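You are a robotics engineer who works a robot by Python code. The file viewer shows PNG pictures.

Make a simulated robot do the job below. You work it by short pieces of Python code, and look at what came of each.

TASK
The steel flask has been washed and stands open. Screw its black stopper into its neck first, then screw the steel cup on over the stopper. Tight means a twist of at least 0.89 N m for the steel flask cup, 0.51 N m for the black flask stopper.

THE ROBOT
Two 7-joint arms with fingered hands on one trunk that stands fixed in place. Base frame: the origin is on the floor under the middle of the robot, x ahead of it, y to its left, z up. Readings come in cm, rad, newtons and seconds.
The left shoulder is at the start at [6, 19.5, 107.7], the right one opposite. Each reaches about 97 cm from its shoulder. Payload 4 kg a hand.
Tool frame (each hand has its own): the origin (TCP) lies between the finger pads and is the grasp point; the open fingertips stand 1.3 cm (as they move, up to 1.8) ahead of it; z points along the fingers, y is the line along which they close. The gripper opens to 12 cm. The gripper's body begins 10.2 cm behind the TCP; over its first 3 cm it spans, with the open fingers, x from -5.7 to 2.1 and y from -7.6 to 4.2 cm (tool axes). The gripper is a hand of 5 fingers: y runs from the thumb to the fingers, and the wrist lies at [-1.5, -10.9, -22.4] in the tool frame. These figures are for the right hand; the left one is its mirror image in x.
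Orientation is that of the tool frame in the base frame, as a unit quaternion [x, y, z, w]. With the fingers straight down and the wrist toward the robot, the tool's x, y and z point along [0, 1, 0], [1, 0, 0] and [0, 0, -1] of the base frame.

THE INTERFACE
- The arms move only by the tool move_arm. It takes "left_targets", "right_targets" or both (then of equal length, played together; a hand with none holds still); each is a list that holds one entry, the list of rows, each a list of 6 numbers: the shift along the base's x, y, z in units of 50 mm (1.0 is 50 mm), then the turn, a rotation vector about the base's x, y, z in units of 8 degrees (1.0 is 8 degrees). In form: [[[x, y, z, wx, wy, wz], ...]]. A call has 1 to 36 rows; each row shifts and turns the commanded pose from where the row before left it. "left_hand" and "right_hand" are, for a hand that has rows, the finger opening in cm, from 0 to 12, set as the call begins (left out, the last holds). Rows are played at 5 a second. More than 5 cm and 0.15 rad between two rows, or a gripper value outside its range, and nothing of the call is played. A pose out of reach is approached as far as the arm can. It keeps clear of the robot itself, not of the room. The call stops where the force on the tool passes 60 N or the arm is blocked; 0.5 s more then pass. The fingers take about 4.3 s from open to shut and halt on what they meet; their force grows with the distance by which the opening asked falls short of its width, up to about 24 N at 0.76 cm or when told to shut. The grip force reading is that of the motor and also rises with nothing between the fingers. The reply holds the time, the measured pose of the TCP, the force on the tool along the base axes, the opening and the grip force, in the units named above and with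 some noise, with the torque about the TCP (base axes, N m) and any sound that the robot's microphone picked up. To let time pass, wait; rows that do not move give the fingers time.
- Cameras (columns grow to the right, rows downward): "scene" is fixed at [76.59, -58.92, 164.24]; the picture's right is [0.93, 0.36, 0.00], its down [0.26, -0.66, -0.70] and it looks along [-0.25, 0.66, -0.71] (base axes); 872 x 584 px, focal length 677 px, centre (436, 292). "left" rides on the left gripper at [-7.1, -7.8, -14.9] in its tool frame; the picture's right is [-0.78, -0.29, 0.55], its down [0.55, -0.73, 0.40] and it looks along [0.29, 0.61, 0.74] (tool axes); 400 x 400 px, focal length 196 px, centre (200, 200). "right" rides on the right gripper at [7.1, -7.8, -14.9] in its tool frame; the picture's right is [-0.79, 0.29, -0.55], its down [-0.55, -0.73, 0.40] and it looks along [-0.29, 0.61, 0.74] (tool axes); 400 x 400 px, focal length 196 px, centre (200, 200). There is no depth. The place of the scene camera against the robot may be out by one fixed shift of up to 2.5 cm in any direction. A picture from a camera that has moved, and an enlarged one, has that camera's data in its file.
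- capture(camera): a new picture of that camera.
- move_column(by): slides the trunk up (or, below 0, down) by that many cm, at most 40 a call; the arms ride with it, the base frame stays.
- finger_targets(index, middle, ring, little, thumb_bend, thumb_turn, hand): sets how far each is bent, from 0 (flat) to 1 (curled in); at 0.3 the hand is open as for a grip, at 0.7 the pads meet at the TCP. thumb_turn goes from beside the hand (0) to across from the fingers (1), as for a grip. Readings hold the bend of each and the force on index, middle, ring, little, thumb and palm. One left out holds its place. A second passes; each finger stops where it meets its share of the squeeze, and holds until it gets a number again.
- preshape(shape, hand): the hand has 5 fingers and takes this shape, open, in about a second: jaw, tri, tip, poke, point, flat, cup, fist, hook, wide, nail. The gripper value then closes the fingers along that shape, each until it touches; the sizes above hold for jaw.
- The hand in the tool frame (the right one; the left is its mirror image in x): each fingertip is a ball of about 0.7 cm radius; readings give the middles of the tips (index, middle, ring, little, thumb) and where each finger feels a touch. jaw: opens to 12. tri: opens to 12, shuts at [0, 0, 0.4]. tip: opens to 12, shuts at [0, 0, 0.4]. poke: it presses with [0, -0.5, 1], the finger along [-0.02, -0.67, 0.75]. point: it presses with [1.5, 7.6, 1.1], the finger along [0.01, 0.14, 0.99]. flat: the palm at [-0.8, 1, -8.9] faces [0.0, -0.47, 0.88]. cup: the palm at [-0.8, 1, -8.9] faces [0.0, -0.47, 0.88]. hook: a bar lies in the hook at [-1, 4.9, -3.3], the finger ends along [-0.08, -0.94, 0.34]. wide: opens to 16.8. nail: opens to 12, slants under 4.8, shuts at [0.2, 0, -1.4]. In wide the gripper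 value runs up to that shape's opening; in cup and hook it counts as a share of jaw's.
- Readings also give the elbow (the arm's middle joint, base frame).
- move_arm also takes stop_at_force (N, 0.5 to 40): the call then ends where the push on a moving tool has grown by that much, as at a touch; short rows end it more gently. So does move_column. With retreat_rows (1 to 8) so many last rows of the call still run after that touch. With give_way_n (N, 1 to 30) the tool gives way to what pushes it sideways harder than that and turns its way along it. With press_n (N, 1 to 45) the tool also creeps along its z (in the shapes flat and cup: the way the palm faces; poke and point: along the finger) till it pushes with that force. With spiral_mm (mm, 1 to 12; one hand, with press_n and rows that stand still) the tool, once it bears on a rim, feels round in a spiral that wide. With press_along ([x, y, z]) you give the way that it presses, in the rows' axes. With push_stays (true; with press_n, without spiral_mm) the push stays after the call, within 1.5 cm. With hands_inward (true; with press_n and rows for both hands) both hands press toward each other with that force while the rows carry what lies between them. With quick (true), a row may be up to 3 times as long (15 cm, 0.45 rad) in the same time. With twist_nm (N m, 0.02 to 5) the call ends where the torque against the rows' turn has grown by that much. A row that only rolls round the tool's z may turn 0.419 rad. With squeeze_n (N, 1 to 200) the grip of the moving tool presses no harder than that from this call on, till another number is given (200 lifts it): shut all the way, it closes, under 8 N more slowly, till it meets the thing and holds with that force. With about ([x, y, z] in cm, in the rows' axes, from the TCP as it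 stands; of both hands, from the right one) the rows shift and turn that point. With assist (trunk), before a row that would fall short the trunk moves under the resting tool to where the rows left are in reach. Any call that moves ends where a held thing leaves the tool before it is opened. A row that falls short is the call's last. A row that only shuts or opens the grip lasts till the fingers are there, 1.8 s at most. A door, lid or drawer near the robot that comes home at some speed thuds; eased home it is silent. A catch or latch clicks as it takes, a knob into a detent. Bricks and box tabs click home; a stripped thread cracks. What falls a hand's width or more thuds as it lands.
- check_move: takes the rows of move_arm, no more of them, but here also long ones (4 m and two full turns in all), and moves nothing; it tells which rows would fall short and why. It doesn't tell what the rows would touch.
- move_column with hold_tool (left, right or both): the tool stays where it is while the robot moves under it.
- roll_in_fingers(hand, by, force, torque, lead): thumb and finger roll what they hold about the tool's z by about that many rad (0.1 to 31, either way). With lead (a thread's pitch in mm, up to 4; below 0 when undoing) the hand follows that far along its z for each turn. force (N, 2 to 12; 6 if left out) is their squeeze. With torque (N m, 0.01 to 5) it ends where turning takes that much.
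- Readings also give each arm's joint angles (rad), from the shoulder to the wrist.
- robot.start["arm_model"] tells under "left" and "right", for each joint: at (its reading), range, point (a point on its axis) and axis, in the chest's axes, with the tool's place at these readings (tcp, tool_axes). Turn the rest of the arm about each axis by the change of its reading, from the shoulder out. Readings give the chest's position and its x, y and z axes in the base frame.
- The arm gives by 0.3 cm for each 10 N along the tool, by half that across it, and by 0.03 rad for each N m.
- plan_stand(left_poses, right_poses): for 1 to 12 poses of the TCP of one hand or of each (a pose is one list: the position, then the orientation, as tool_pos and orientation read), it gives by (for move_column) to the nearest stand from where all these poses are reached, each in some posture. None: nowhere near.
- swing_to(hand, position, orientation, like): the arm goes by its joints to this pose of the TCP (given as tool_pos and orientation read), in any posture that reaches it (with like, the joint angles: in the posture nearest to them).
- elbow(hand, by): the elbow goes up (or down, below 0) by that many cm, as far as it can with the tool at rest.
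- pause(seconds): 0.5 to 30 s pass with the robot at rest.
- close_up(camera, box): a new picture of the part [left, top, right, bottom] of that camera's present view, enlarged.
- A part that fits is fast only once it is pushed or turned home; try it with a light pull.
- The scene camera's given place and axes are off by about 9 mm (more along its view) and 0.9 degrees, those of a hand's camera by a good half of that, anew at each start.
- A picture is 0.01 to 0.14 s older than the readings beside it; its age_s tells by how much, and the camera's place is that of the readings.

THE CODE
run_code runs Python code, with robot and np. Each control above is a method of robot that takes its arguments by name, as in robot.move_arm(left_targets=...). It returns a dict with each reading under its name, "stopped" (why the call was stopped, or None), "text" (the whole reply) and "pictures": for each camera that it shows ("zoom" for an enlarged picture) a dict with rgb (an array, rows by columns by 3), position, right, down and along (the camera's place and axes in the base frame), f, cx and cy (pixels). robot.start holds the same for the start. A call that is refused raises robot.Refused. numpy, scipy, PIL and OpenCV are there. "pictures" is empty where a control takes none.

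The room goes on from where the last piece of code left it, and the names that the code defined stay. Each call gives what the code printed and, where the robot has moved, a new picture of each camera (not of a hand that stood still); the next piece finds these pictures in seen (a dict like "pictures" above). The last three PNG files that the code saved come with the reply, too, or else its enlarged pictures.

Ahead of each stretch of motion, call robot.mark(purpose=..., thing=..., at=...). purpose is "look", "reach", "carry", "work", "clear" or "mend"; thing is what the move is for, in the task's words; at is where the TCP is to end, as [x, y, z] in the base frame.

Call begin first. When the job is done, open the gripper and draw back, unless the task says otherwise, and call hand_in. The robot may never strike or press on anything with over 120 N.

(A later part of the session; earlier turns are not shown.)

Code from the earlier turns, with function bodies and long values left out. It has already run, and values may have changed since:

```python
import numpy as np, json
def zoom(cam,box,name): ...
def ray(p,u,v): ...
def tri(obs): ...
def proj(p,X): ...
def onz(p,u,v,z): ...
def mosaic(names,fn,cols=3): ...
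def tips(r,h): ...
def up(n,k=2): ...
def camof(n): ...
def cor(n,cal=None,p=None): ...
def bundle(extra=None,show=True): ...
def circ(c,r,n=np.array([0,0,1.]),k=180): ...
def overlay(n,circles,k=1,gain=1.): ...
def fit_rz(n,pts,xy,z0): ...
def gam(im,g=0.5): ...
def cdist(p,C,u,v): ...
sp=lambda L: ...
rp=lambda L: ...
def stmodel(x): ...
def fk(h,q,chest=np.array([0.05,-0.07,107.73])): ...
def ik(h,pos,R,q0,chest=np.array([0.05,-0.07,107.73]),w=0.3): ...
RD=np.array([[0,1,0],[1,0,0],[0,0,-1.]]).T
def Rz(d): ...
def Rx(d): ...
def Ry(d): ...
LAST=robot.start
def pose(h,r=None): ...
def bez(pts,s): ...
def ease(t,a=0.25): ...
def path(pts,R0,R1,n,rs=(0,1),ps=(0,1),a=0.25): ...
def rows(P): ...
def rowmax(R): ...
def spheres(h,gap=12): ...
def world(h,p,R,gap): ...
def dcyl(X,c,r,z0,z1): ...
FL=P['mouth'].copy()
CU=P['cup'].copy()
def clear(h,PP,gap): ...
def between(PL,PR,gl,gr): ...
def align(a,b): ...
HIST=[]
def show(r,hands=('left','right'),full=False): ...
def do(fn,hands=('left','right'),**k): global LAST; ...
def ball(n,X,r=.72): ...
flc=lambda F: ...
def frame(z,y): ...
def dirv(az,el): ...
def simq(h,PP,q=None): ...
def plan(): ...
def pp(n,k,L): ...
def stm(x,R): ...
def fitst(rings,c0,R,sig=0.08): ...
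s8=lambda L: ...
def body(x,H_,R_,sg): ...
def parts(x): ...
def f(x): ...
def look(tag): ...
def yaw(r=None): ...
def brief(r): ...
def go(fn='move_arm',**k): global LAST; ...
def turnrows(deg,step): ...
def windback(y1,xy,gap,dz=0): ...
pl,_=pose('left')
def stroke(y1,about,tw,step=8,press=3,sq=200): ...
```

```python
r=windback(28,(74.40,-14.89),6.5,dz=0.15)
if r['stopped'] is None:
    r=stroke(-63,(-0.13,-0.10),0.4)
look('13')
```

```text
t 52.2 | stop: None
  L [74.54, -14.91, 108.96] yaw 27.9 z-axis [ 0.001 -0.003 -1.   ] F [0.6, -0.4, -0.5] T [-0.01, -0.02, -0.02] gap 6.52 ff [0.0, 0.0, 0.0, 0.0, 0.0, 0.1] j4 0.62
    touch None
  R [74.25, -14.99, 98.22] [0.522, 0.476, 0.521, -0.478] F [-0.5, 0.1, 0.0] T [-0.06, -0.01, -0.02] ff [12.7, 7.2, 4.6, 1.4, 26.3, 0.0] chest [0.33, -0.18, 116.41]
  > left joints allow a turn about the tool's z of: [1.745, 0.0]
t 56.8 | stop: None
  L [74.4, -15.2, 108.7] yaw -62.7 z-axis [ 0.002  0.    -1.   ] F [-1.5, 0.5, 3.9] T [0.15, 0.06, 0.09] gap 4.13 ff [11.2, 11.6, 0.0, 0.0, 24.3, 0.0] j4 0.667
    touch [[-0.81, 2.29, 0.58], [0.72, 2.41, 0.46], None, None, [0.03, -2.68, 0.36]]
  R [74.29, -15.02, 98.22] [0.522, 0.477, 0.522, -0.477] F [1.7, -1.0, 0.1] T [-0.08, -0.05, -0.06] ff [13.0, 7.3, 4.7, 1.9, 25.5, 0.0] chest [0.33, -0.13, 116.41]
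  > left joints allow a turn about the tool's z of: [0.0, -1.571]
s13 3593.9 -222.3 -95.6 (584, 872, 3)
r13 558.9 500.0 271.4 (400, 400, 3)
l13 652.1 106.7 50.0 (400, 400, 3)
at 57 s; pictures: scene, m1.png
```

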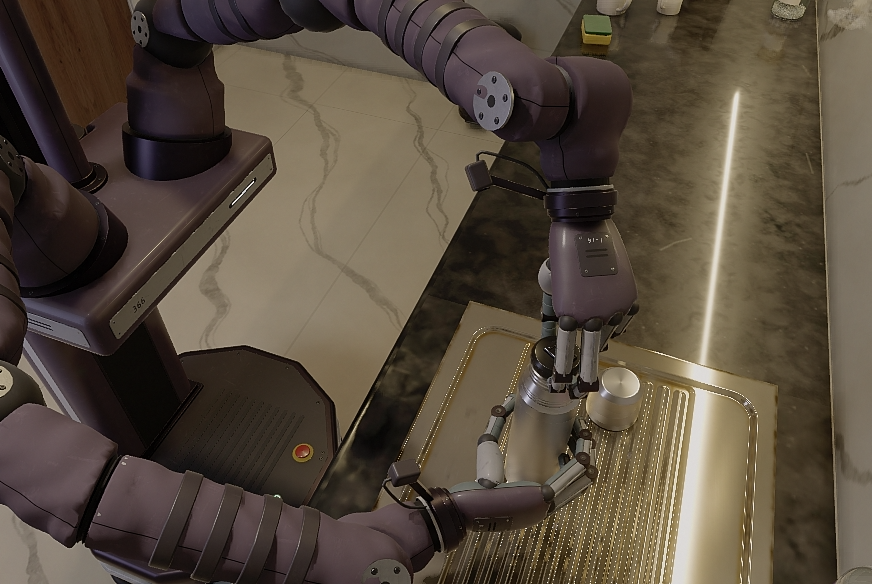

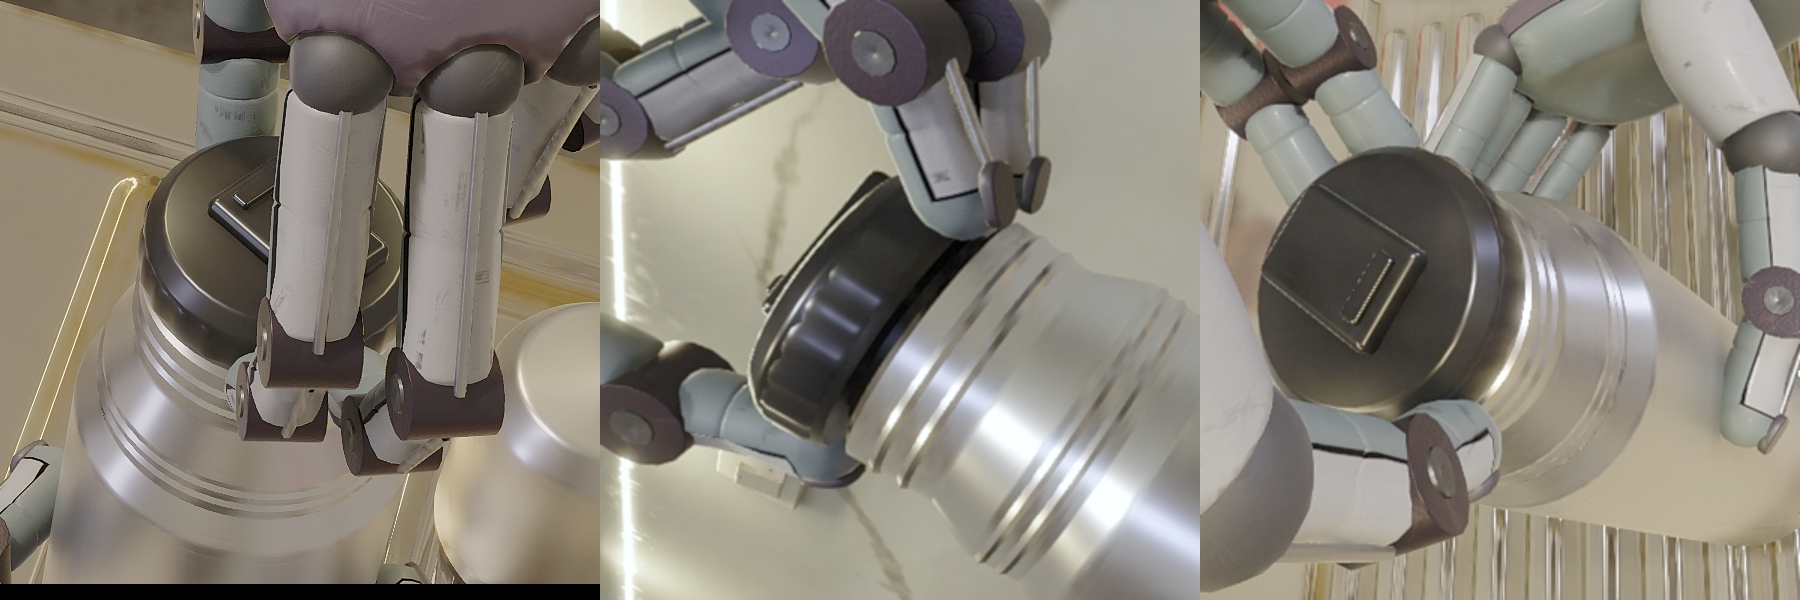

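```python
r=windback(28,(74.40,-14.83),6.5,dz=0.3)
if r['stopped'] is None:
    r=stroke(-63,(-0.13,-0.10),0.5,step=6)
look('14')
```

```text
t 60.6 | stop: None
  L [74.37, -14.83, 109.01] yaw 28.0 z-axis [ 0.002 -0.004 -1.   ] F [-0.1, 0.5, 0.1] T [-0.02, 0.01, -0.02] gap 6.57 ff [0.0, 0.1, 0.1, 0.0, 0.0, 0.1] j4 0.63
    touch None
  R [74.26, -14.99, 98.22] [0.521, 0.478, 0.521, -0.477] F [-0.3, 0.0, 0.3] T [-0.06, -0.07, -0.01] ff [12.7, 7.1, 4.5, 2.0, 26.2, 0.0] chest [0.38, -0.23, 116.56]
  > left joints allow a turn about the tool's z of: [1.745, 0.0]
t 65.9 | stop: None
  L [74.24, -15.05, 108.82] yaw -63.4 z-axis [-0.002 -0.    -1.   ] F [-0.6, 1.1, 1.9] T [0.08, 0.03, 0.04] gap 4.14 ff [11.5, 11.8, 0.0, 0.1, 23.9, 0.0] j4 0.649
    touch [[-0.75, 2.26, 0.37], [0.74, 2.24, 0.54], None, None, [0.03, -2.68, 0.38]]
  R [74.26, -14.98, 98.24] [0.522, 0.477, 0.523, -0.476] F [0.6, -1.0, 1.7] T [-0.06, -0.12, -0.05] ff [11.9, 7.9, 4.2, 1.9, 26.3, 0.0] chest [0.49, -0.12, 116.45]
  > left joints allow a turn about the tool's z of: [0.0, -1.571]
s14 3593.9 -222.3 -95.6 (584, 872, 3)
r14 558.9 500.0 271.4 (400, 400, 3)
l14 652.1 106.7 50.0 (400, 400, 3)
at 66 s; pictures: scene, m1.png
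```

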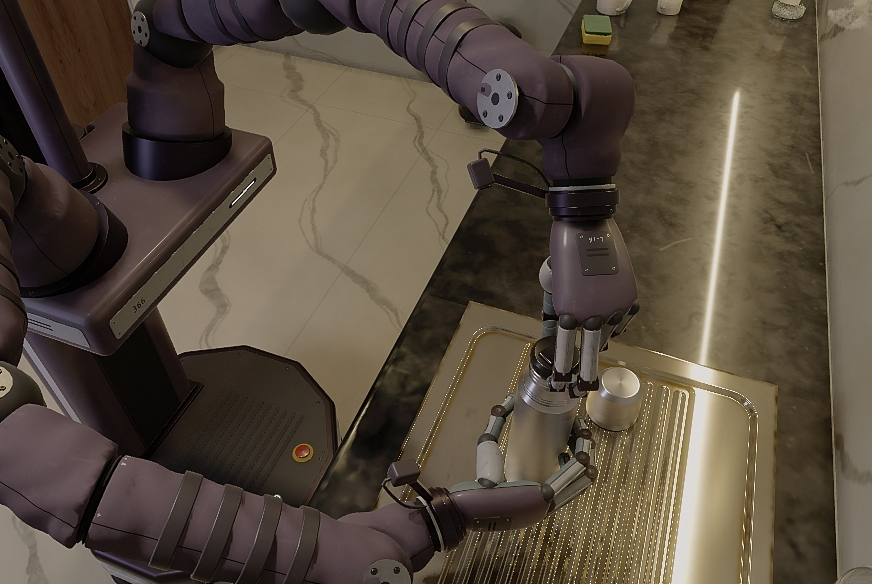

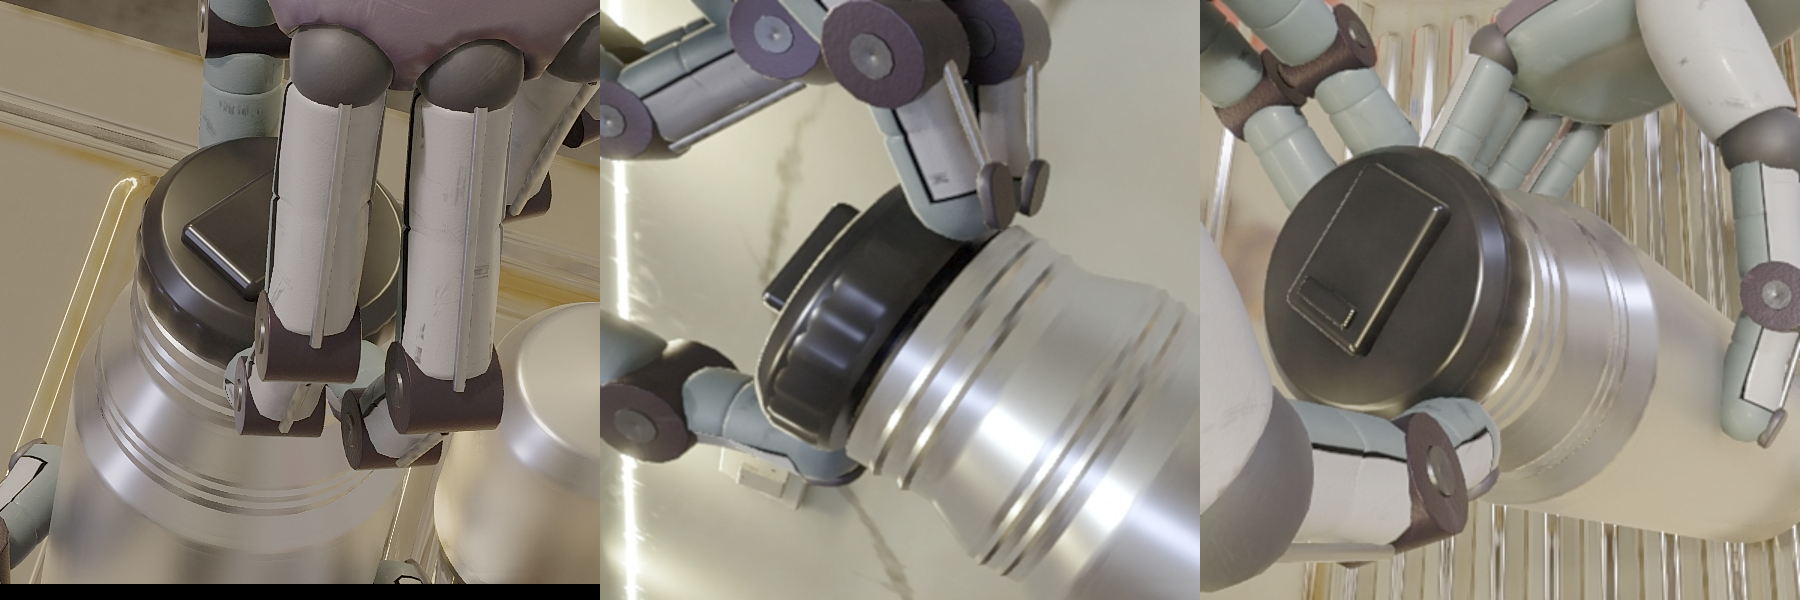

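```python
r=windback(28,(74.40,-14.83),6.5,dz=0.1)
if r['stopped'] is None:
    r=stroke(-63,(-0.13,-0.12),0.55,step=5.5)
look('15')
```

```text
t 69.9 | stop: None
  L [74.4, -14.82, 108.84] yaw 28.2 z-axis [ 0.002 -0.001 -1.   ] F [-0.2, 0.5, 0.0] T [-0.03, -0.01, 0.02] gap 6.58 ff [0.0, 0.0, 0.1, 0.1, 0.1, 0.0] j4 0.625
    touch None
  R [74.24, -14.99, 98.24] [0.521, 0.477, 0.522, -0.478] F [-0.8, -0.3, 1.2] T [-0.05, -0.08, 0.03] ff [12.1, 8.0, 4.6, 2.0, 27.1, 0.1] chest [0.47, -0.17, 116.45]
  > left joints allow a turn about the tool's z of: [1.745, 0.0]
t 75.4 | stop: None
  L [74.27, -15.06, 108.59] yaw -62.8 z-axis [-0.006 -0.001 -1.   ] F [-0.1, 0.3, 2.0] T [0.01, -0.04, 0.09] gap 4.11 ff [11.7, 12.2, 0.1, 0.1, 24.0, 0.0] j4 0.646
    touch [[-0.77, 2.34, 0.43], [0.77, 2.23, 0.49], None, None, [-0.02, -2.62, 0.39]]
  R [74.25, -14.99, 98.24] [0.522, 0.476, 0.522, -0.477] F [0.1, -0.1, 0.7] T [-0.04, -0.06, -0.1] ff [12.4, 8.0, 4.7, 2.2, 27.3, 0.0] chest [0.49, -0.12, 116.45]
  > left joints allow a turn about the tool's z of: [0.0, -1.571]
s15 3593.9 -222.3 -95.6 (584, 872, 3)
r15 558.9 500.0 271.4 (400, 400, 3)
l15 652.1 106.7 50.0 (400, 400, 3)
at 75 s; pictures: scene, m1.png
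```

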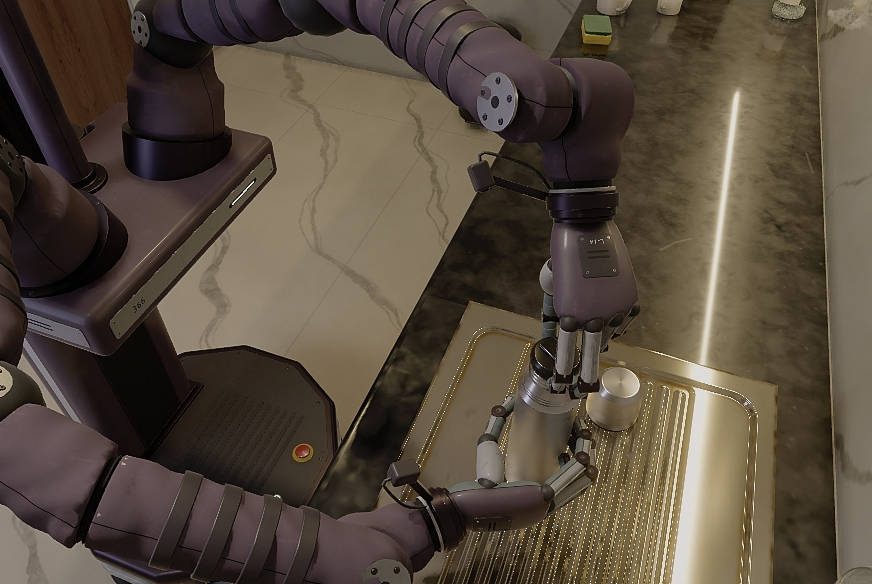

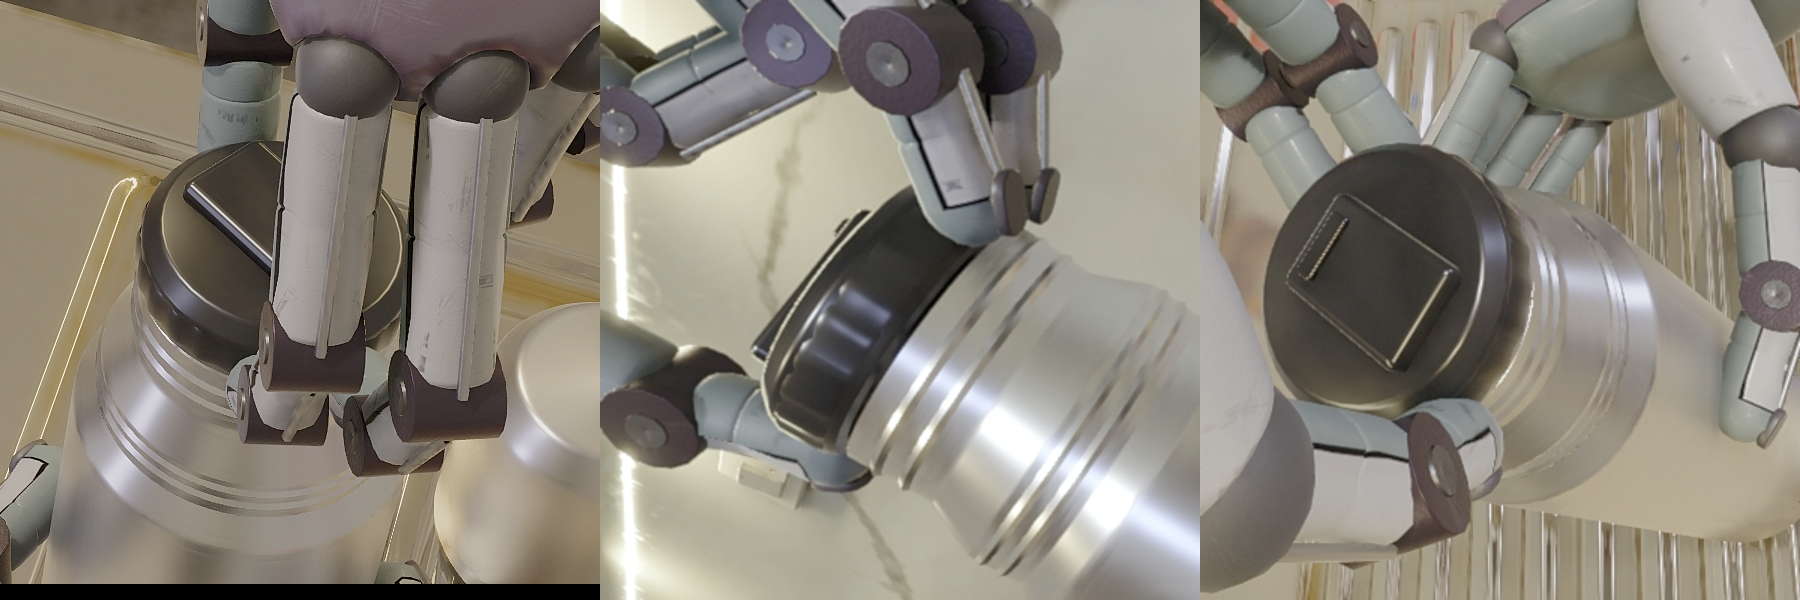

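```python
r=windback(28,(74.40,-14.83),6.5,dz=0.27)
if r['stopped'] is None:
    r=stroke(-63,(-0.13,-0.12),0.6,step=3.5)
look('16')
```

```text
t 79.4 | stop: None
  L [74.54, -14.92, 108.56] yaw 28.2 z-axis [ 0.003  0.005 -1.   ] F [0.8, -0.6, -0.2] T [-0.01, 0.0, 0.01] gap 6.52 ff [0.1, 0.1, 0.1, 0.0, 0.1, 0.0] j4 0.6
    touch None
  R [74.25, -15.01, 98.24] [0.521, 0.478, 0.522, -0.477] F [-0.2, -1.1, 1.8] T [-0.07, -0.1, -0.05] ff [12.9, 7.3, 3.9, 2.0, 26.6, 0.1] chest [0.25, -0.18, 116.56]
  > left joints allow a turn about the tool's z of: [1.571, 0.0]
t 87.4 | stop: None
  L [74.45, -15.08, 108.56] yaw -62.7 z-axis [ 0.003  0.003 -1.   ] F [-0.6, -0.2, 3.1] T [0.03, 0.0, 0.53] gap 4.05 ff [13.0, 13.9, 0.1, 0.0, 26.7, 0.0] j4 0.649
    touch [[-0.79, 2.34, 0.51], [0.72, 2.23, 0.52], None, None, [-0.48, -2.74, 0.28]]
  R [74.33, -15.0, 98.24] [0.525, 0.474, 0.524, -0.474] F [1.7, 0.9, 2.1] T [-0.12, -0.1, -0.46] ff [12.7, 6.9, 5.2, 2.1, 27.2, 0.0] chest [0.34, -0.15, 116.47]
  > left joints allow a turn about the tool's z of: [0.0, -1.571]
s16 3593.9 -222.3 -95.6 (584, 872, 3)
r16 558.9 500.0 271.4 (400, 400, 3)
l16 652.1 106.7 50.0 (400, 400, 3)
at 87 s; pictures: scene, m1.png
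```

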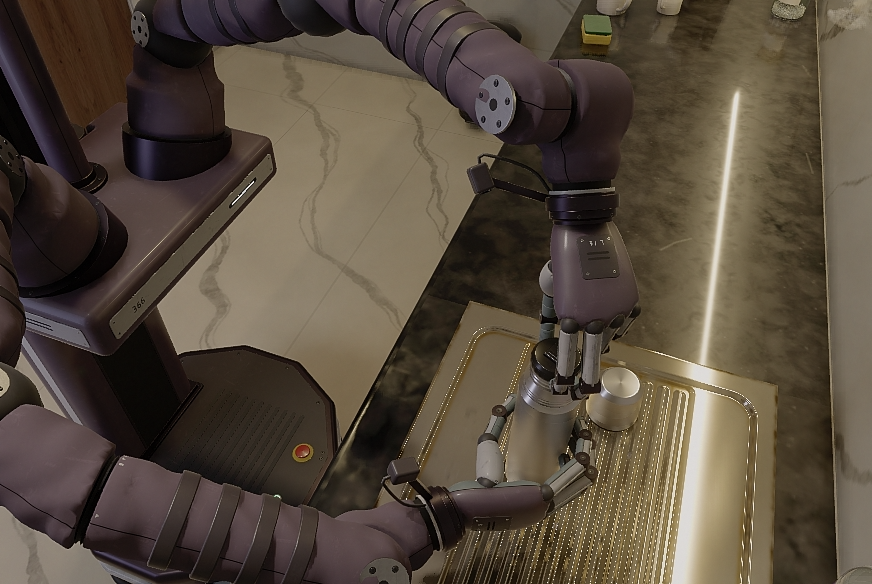

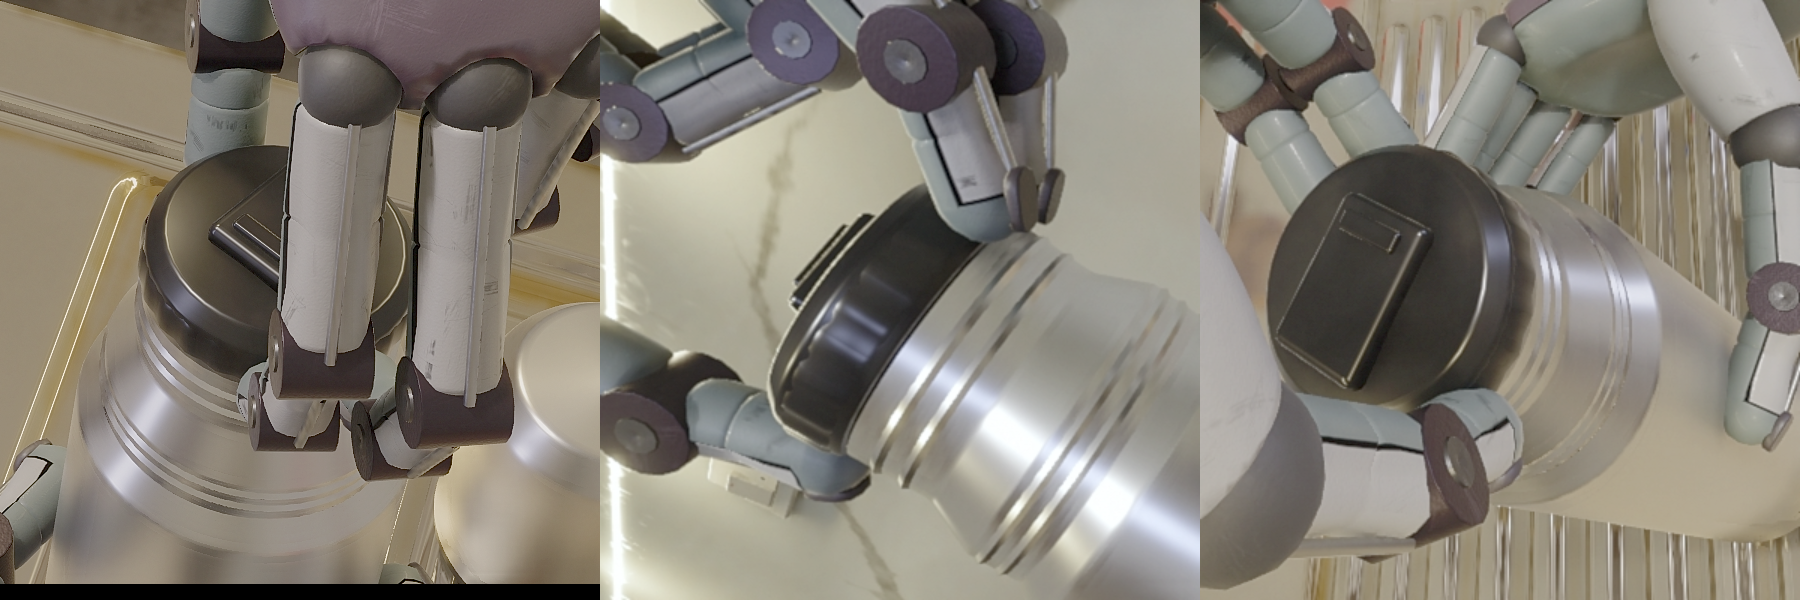

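```python
for d in (-4,-6,-8): print(d,robot.check_move(left_targets=[turnrows(d,2)])['text'].split('\n')[0])
if 'every row is in reach' in robot.check_move(left_targets=[turnrows(-6,1.2)])['text']:
    r=go(left_targets=[turnrows(-6,1.2)],twist_nm=0.17)
    look('17')
```

```text
-4 every row is in reach
-6 every row is in reach
-8 every row is in reach
t 89.4 | stop: stopped in row 5 (left hand): the torque grew by the amount asked; the commanded pose is now the measured one
  L [74.62, -15.19, 108.52] yaw -66.5 z-axis [-0.002 -0.    -1.   ] F [-2.1, 0.2, 1.1] T [0.06, 0.01, 0.69] gap 4.05 ff [12.1, 15.1, 0.1, 0.1, 27.2, 0.0] j4 0.51
    touch [[-0.77, 2.36, 0.49], [0.67, 2.18, 0.47], None, None, [-0.08, -2.75, 0.36]]
  R [74.61, -15.07, 98.15] [0.532, 0.469, 0.528, -0.467] F [2.1, 1.4, 1.4] T [-0.14, -0.01, -0.58] ff [12.5, 6.9, 4.8, 2.0, 26.0, 0.0] chest [0.33, -0.15, 116.47]
  > left joints allow a turn about the tool's z of: [0.0, -1.745]
s17 3593.9 -222.3 -95.6 (584, 872, 3)
r17 558.9 500.0 271.4 (400, 400, 3)
l17 652.1 106.7 50.0 (400, 400, 3)
at 89 s; pictures: scene, left, m1.png
```

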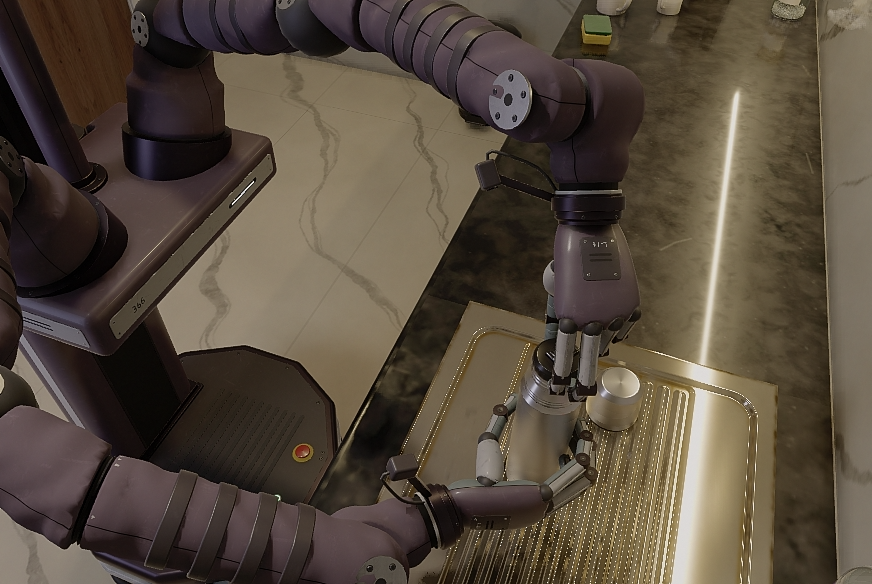

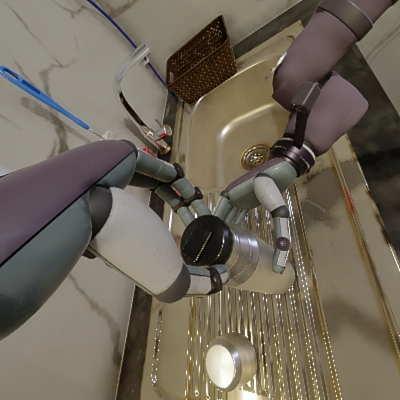

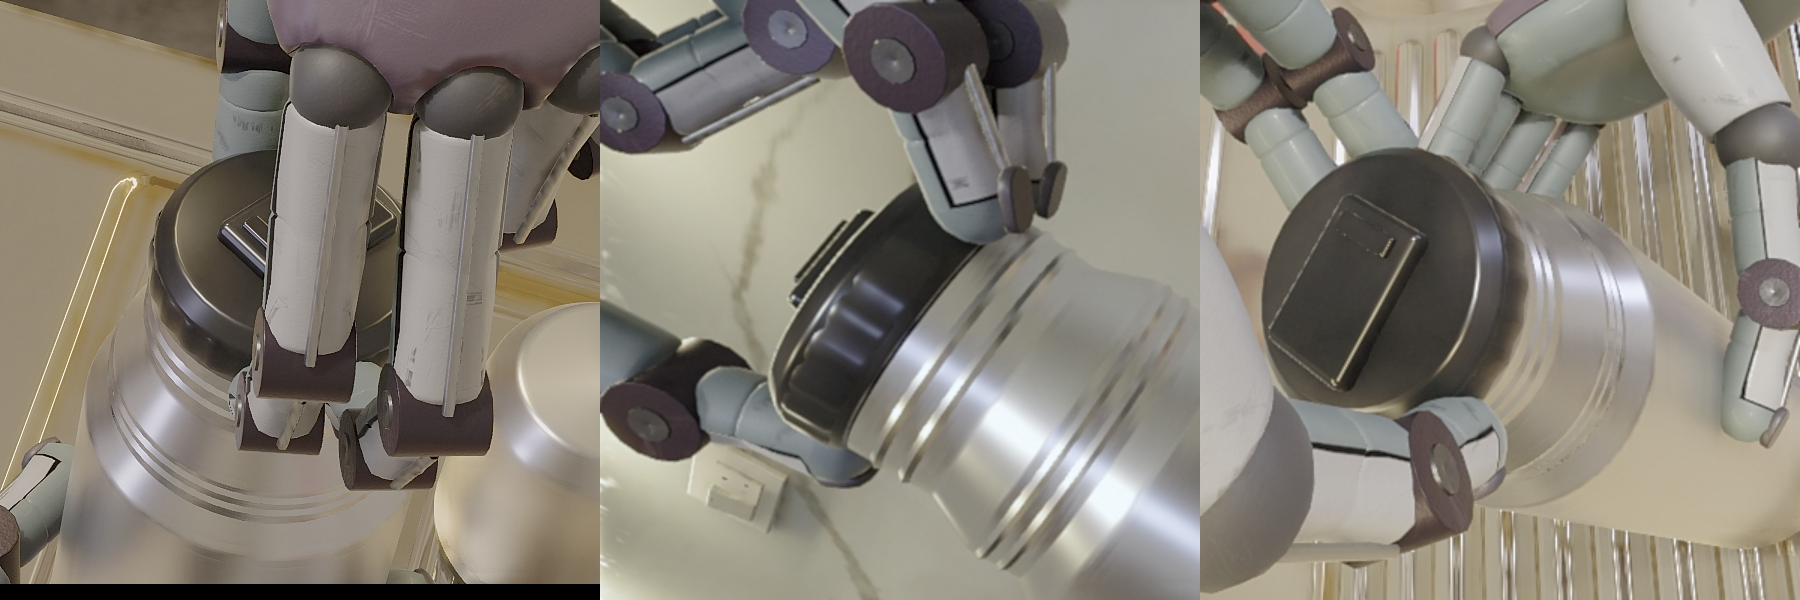

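```python
for r in HIST[-11:]:
    if r.get('left_touch'): print(r['left_tool_pos'],r['left_ft_torque'][2],[r['left_fingertips'][i] for i in(0,1,4)],[r['left_touch'][i] for i in(0,1,4)])
zoom('right',[85,125,145,185],'r17a');zoom('right',[45,180,105,240],'r17b')
TL=tips(LAST,'left');print(TL)
mosaic([gam(up('r17a'),.7),gam(up('r17b'),.7)]+[gam(overlay(n,[ball(n,t,.65) for t in TL[[0,1,4]]]+[circ([74.6,-15.05,107.7],2.5)],2),.7) for n in('r17a','r17b')],'m1.png',2)
```

```text
[74.38, -15.06, 108.88] 0.0 [[-0.85, 2.74, 0.43], [0.86, 2.74, 0.34], [-0.08, -3.2, 0.4]] [[-0.96, 2.29, 0.47], [0.71, 2.28, 0.41], [-0.1, -2.69, 0.44]]
[74.4, -15.2, 108.7] 0.09 [[-0.85, 2.7, 0.39], [0.88, 2.68, 0.57], [-0.05, -3.17, 0.37]] [[-0.81, 2.29, 0.58], [0.72, 2.41, 0.46], [0.03, -2.68, 0.36]]
[74.24, -15.05, 108.82] 0.04 [[-0.9, 2.72, 0.36], [0.84, 2.69, 0.38], [-0.01, -3.13, 0.41]] [[-0.75, 2.26, 0.37], [0.74, 2.24, 0.54], [0.03, -2.68, 0.38]]
[74.27, -15.06, 108.59] 0.09 [[-0.95, 2.72, 0.43], [0.91, 2.69, 0.5], [-0.14, -3.15, 0.45]] [[-0.77, 2.34, 0.43], [0.77, 2.23, 0.49], [-0.02, -2.62, 0.39]]
[74.45, -15.08, 108.56] 0.53 [[-0.81, 2.63, 0.53], [0.83, 2.57, 0.47], [-0.47, -3.13, 0.34]] [[-0.79, 2.34, 0.51], [0.72, 2.23, 0.52], [-0.48, -2.74, 0.28]]
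[74.62, -15.19, 108.52] 0.69 [[-0.81, 2.63, 0.53], [0.88, 2.82, 0.4], [-0.15, -3.15, 0.32]] [[-0.77, 2.36, 0.49], [0.67, 2.18, 0.47], [-0.08, -2.75, 0.36]]
r17a 1304.1 766.7 500.0 (400, 400, 3)
r17b 1304.1 1033.3 133.3 (400, 400, 3)
[[ 74.927 -17.925 107.991]
 [ 76.552 -17.424 108.117]
 [ 76.614 -13.67  116.375]
 [ 77.849 -13.045 116.933]
 [ 73.224 -12.362 108.202]]
at 89 s; pictures: m1.png
```

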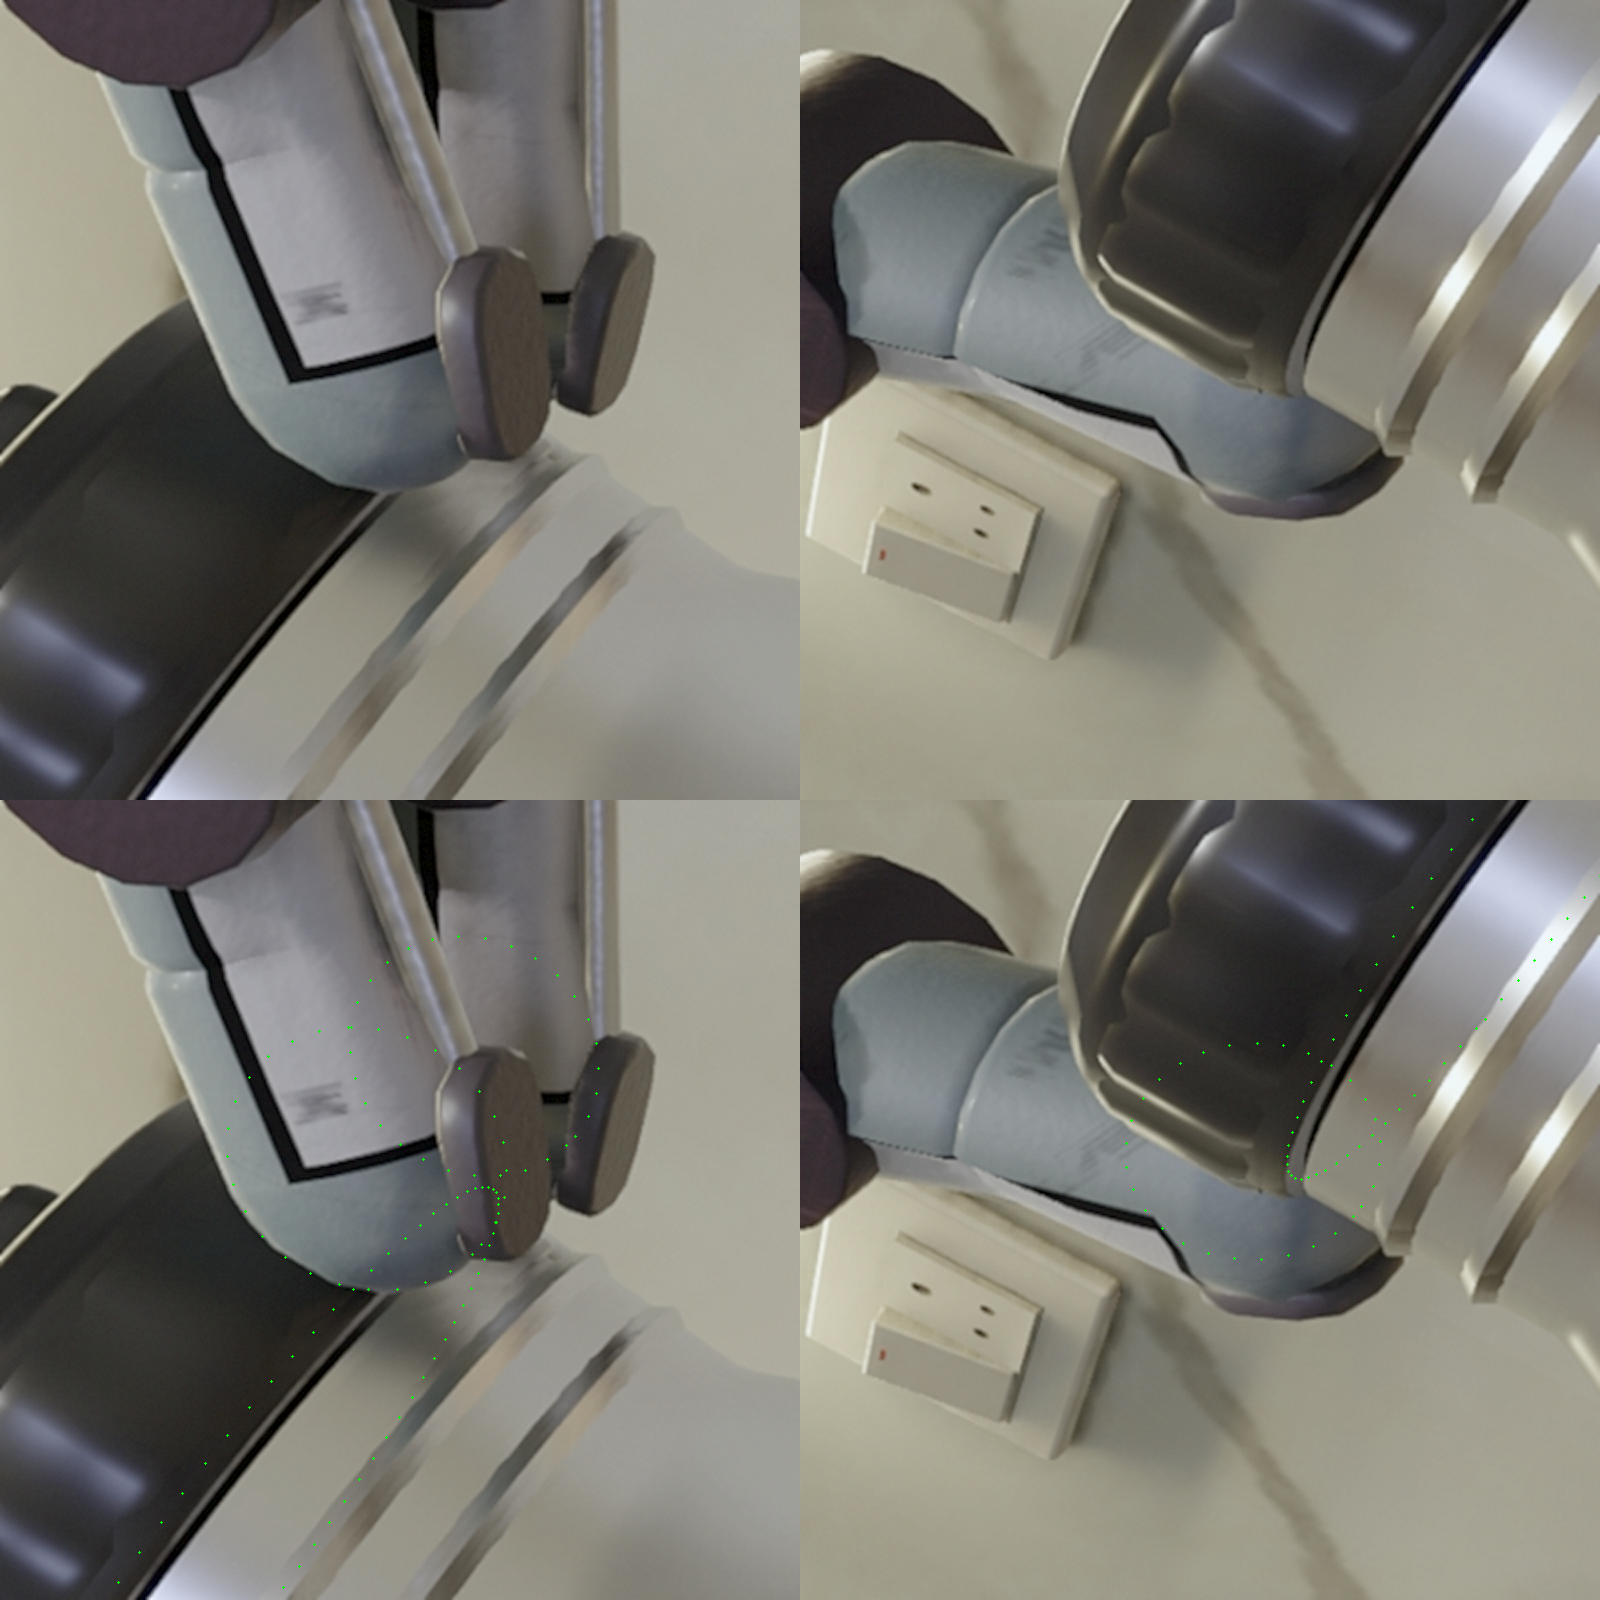

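```python
def clear(h,PP,gap):
    o={'flask':[],'cup':[],'top':[]}
    for p,R in PP:
        X,r=world(h,p,R,gap)
        o['flask'].append((np.minimum(dcyl(X,FL[:2],3.47,85,103.4),dcyl(X,FL[:2],2.7,85,109.5))-r).min())
        o['cup'].append((dcyl(X,CU[:2],3.3,85,91.9)-r).min());o['top'].append((X[:,2]-r).min()-86)
    return {k:np.round(v,1).tolist() for k,v in o.items()}
_sph=spheres
def spheres(h,gap=12):
    S=_sph(h,gap)
    if h=='left':
        S=np.vstack([S[:26],S[35:39],S[48:],[[2.7,2.8,-3.9,.85],[2.4,0,-5,.8],[4.3,2.2,-5.2,.8]]])
    return S
pl,Rl=pose('left');pr,Rr=pose('right')
Rc=Rz(-30)@RD;pc=np.array([CU[0]+.15,CU[1]-.1,94.5])
PL=path([pl,pl+[-1,0.5,7.5],[74.5,-4,117],[82,-1.5,108],pc],Rl,Rc,20,rs=(0,.4),a=.2)
print(clear('left',PL,9.5),rowmax(rows(PL)),between(PL,[(pr,Rr)]*len(PL),9.5,6.5))
o2=simq('left',PL);print([round(float(x[0][3]),2) for x in o2],round(max(x[1] for x in o2),2),np.round(o2[-1][0],2),np.round(o2[-1][2][[3,5]],1).tolist())
print(robot.check_move(left_targets=[rows(PL)])['text'])
P2=path([pc,pc-[0,0,5.2]],Rc,Rc,5);print(clear('left',P2,9.5),between(P2,[(pr,Rr)]*6,9.5,6.5))
zoom('left',[190,320,270,400],'l17c')
cupc=lambda c:[circ([c[0],c[1],c[2]-h],r) for r,h in((2.41,0),(2.98,.89),(3.5,6.0))]
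mosaic([overlay('l17c',cupc(CU),2),overlay('s_cup',cupc(CU)+[circ(CU-[0,0,3],3.28)])],'m1.png',2)
```

```text
{'flask': [1.2, 1.3, 1.5, 2.0, 1.9, 2.5, 3.2, 4.2, 5.4, 6.5, 7.8, 8.9, 9.3, 9.4, 9.4, 8.2, 7.0, 6.2, 5.8, 5.6, 5.5], 'cup': [17.7, 18.0, 18.8, 20.1, 21.4, 22.0, 21.5, 20.5, 19.2, 17.8, 16.2, 14.5, 12.8, 10.9, 9.0, 7.2, 5.3, 3.8, 2.7, 2.1, 1.9], 'top': [20.8, 21.0, 21.8, 23.0, 24.5, 25.6, 26.1, 25.7, 24.9, 23.6, 22.1, 20.4, 18.6, 16.7, 14.8, 12.8, 10.8, 9.1, 7.8, 7.0, 6.8]} (np.float64(2.03), np.float64(0.099)) [6.7, 7.0, 7.8, 9.0, 10.6, 11.9, 12.6, 12.7, 12.4, 12.0, 11.5, 11.0, 10.6, 10.4, 10.3, 10.4, 10.2, 10.0, 9.8, 9.8, 9.7]
[0.49, 0.55, 0.66, 0.75, 0.83, 0.89, 0.94, 0.97, 0.98, 0.97, 0.95, 0.93, 0.92, 0.9, 0.88, 0.86, 0.85, 0.84, 0.84, 0.84, 0.84] 0.0 [-0.26  1.25  0.07  0.84 -0.38  0.55 -0.08] [[39.5, 13.3, 126.9], [73.5, 4.7, 116.9]]
every row is in reach
left fingertips at the last pose, as now bent (base frame): [[83.9, -4.1, 94.0], [84.8, -2.5, 94.0], [82.8, 0.4, 102.3], [83.4, 1.7, 102.9], [79.3, -0.3, 94.1]]
{'flask': [5.5, 5.5, 5.5, 5.5, 5.1, 4.9], 'cup': [1.9, 1.6, 1.3, 0.9, 0.6, 0.6], 'top': [6.8, 6.2, 4.9, 3.5, 2.1, 1.6]} [9.7, 9.6, 9.5, 9.3, 8.6, 8.3]
l17c 978.1 50.0 -600.0 (400, 400, 3)
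at 89 s; pictures: scene, m1.png
```

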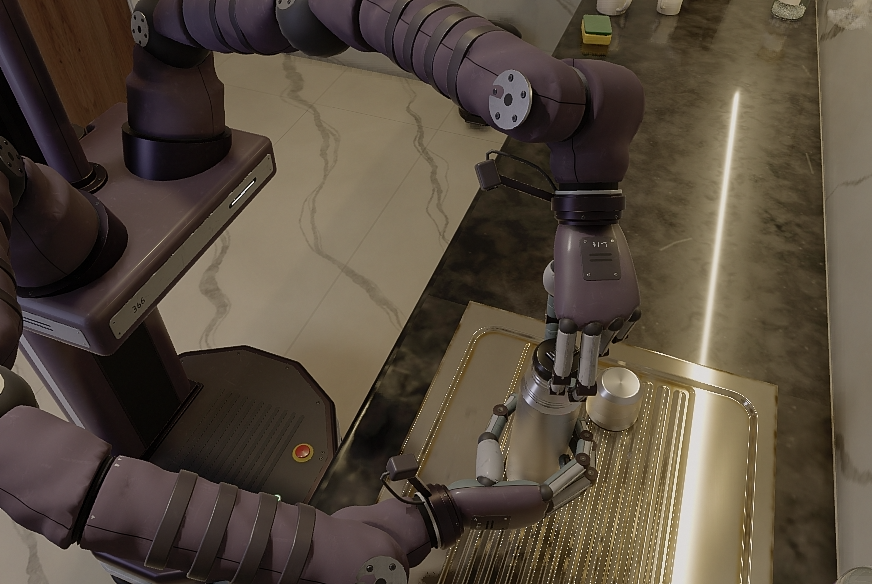

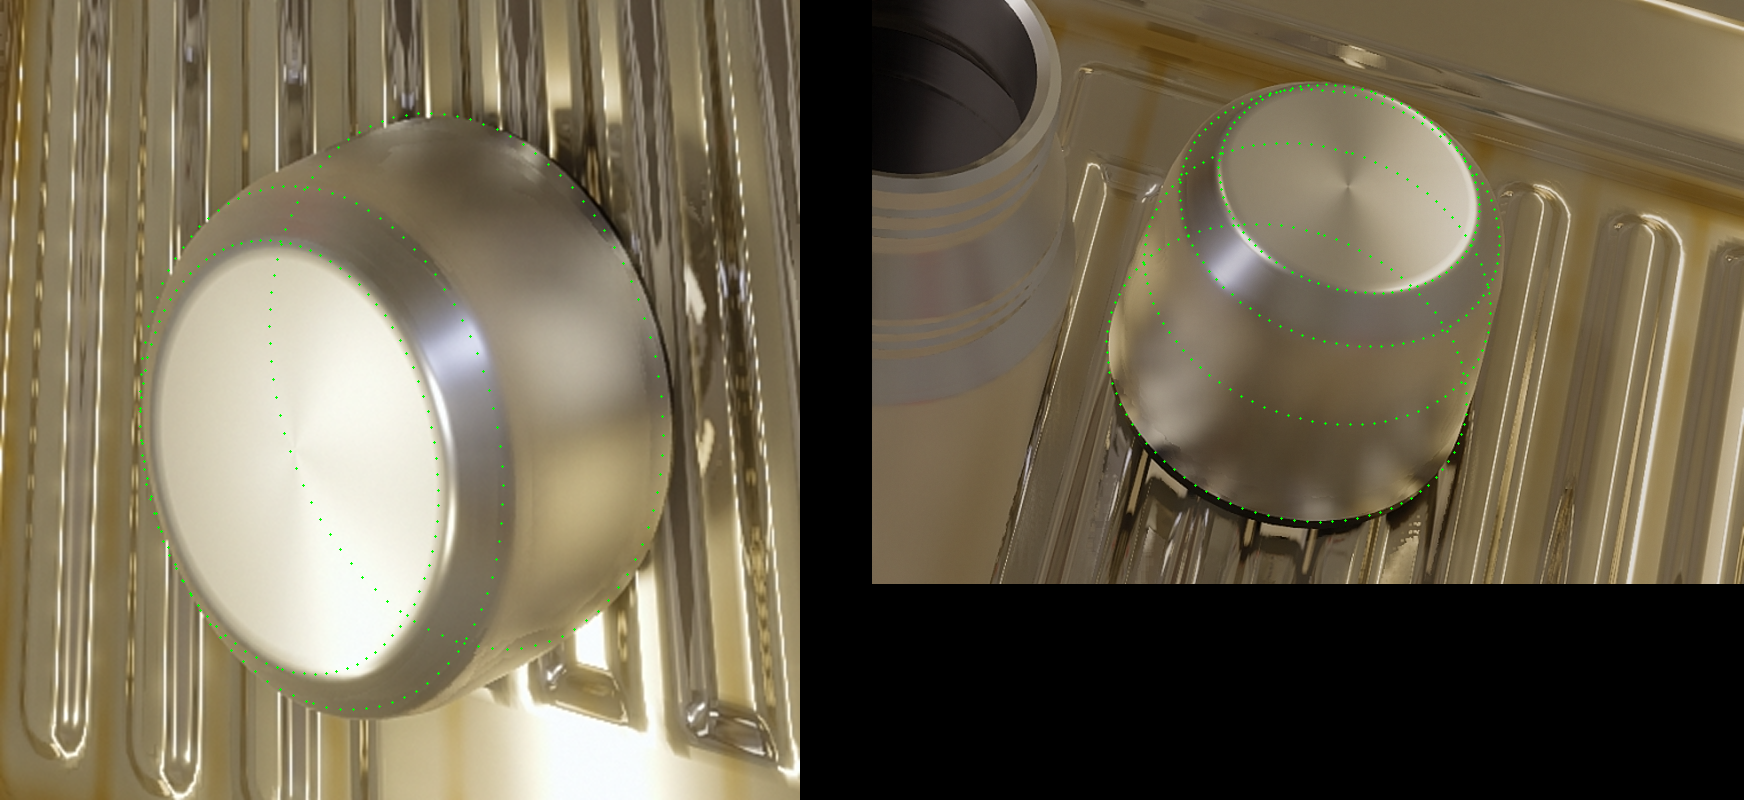

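```python
robot.mark(purpose='reach',thing='steel flask cup',at=[float(pc[0]),float(pc[1]),89.5])
r=go(left_targets=[[[0]*6]+rows(PL)],left_hand=9.0)
zoom('left',[150,170,300,320],'l18');zoom('scene',[540,300,720,440],'s18');zoom('right',[25,105,165,245],'r18')
TL=tips(LAST,'left');print(LAST['left_fingertips'],pc)
mosaic([gam(overlay(n,cupc(CU)+[ball(n,t,.65) for t in TL[[0,1,4]]],k),.7) for n,k in(('l18',2),('s18',1))]+[gam(up('r18'),.7)],'m1.png',2)
```

```text
t 95.0 | stop: None
  L [81.92, -1.85, 94.41] yaw -31.0 z-axis [ 0.004  0.005 -1.   ] F [-0.2, 0.1, -0.3] T [-0.02, 0.03, 0.02] gap 9.02 ff [0.1, 0.0, 0.0, 0.0, 0.0, 0.0] j4 0.864
    touch None
  R [74.47, -15.06, 98.16] [0.526, 0.474, 0.525, -0.472] F [0.3, 0.5, 2.9] T [-0.05, -0.07, -0.02] ff [11.8, 7.3, 5.0, 1.6, 25.6, 0.1] chest [0.35, -0.13, 116.47]
  > left joints allow a turn about the tool's z of: [0.349, -1.222]
l18 521.7 133.3 80.0 (400, 400, 3)
s18 2823.8 -373.3 -33.4 (584, 872, 3)
r18 558.9 500.0 271.4 (400, 400, 3)
[[-0.9, 5.13, 0.51], [0.9, 5.22, 0.37], [2.43, -1.02, -6.64], [3.85, -0.97, -7.45], [-0.03, -5.29, 0.4]] [82.137 -2.    94.5  ]
at 95 s; pictures: scene, left, m1.png
```

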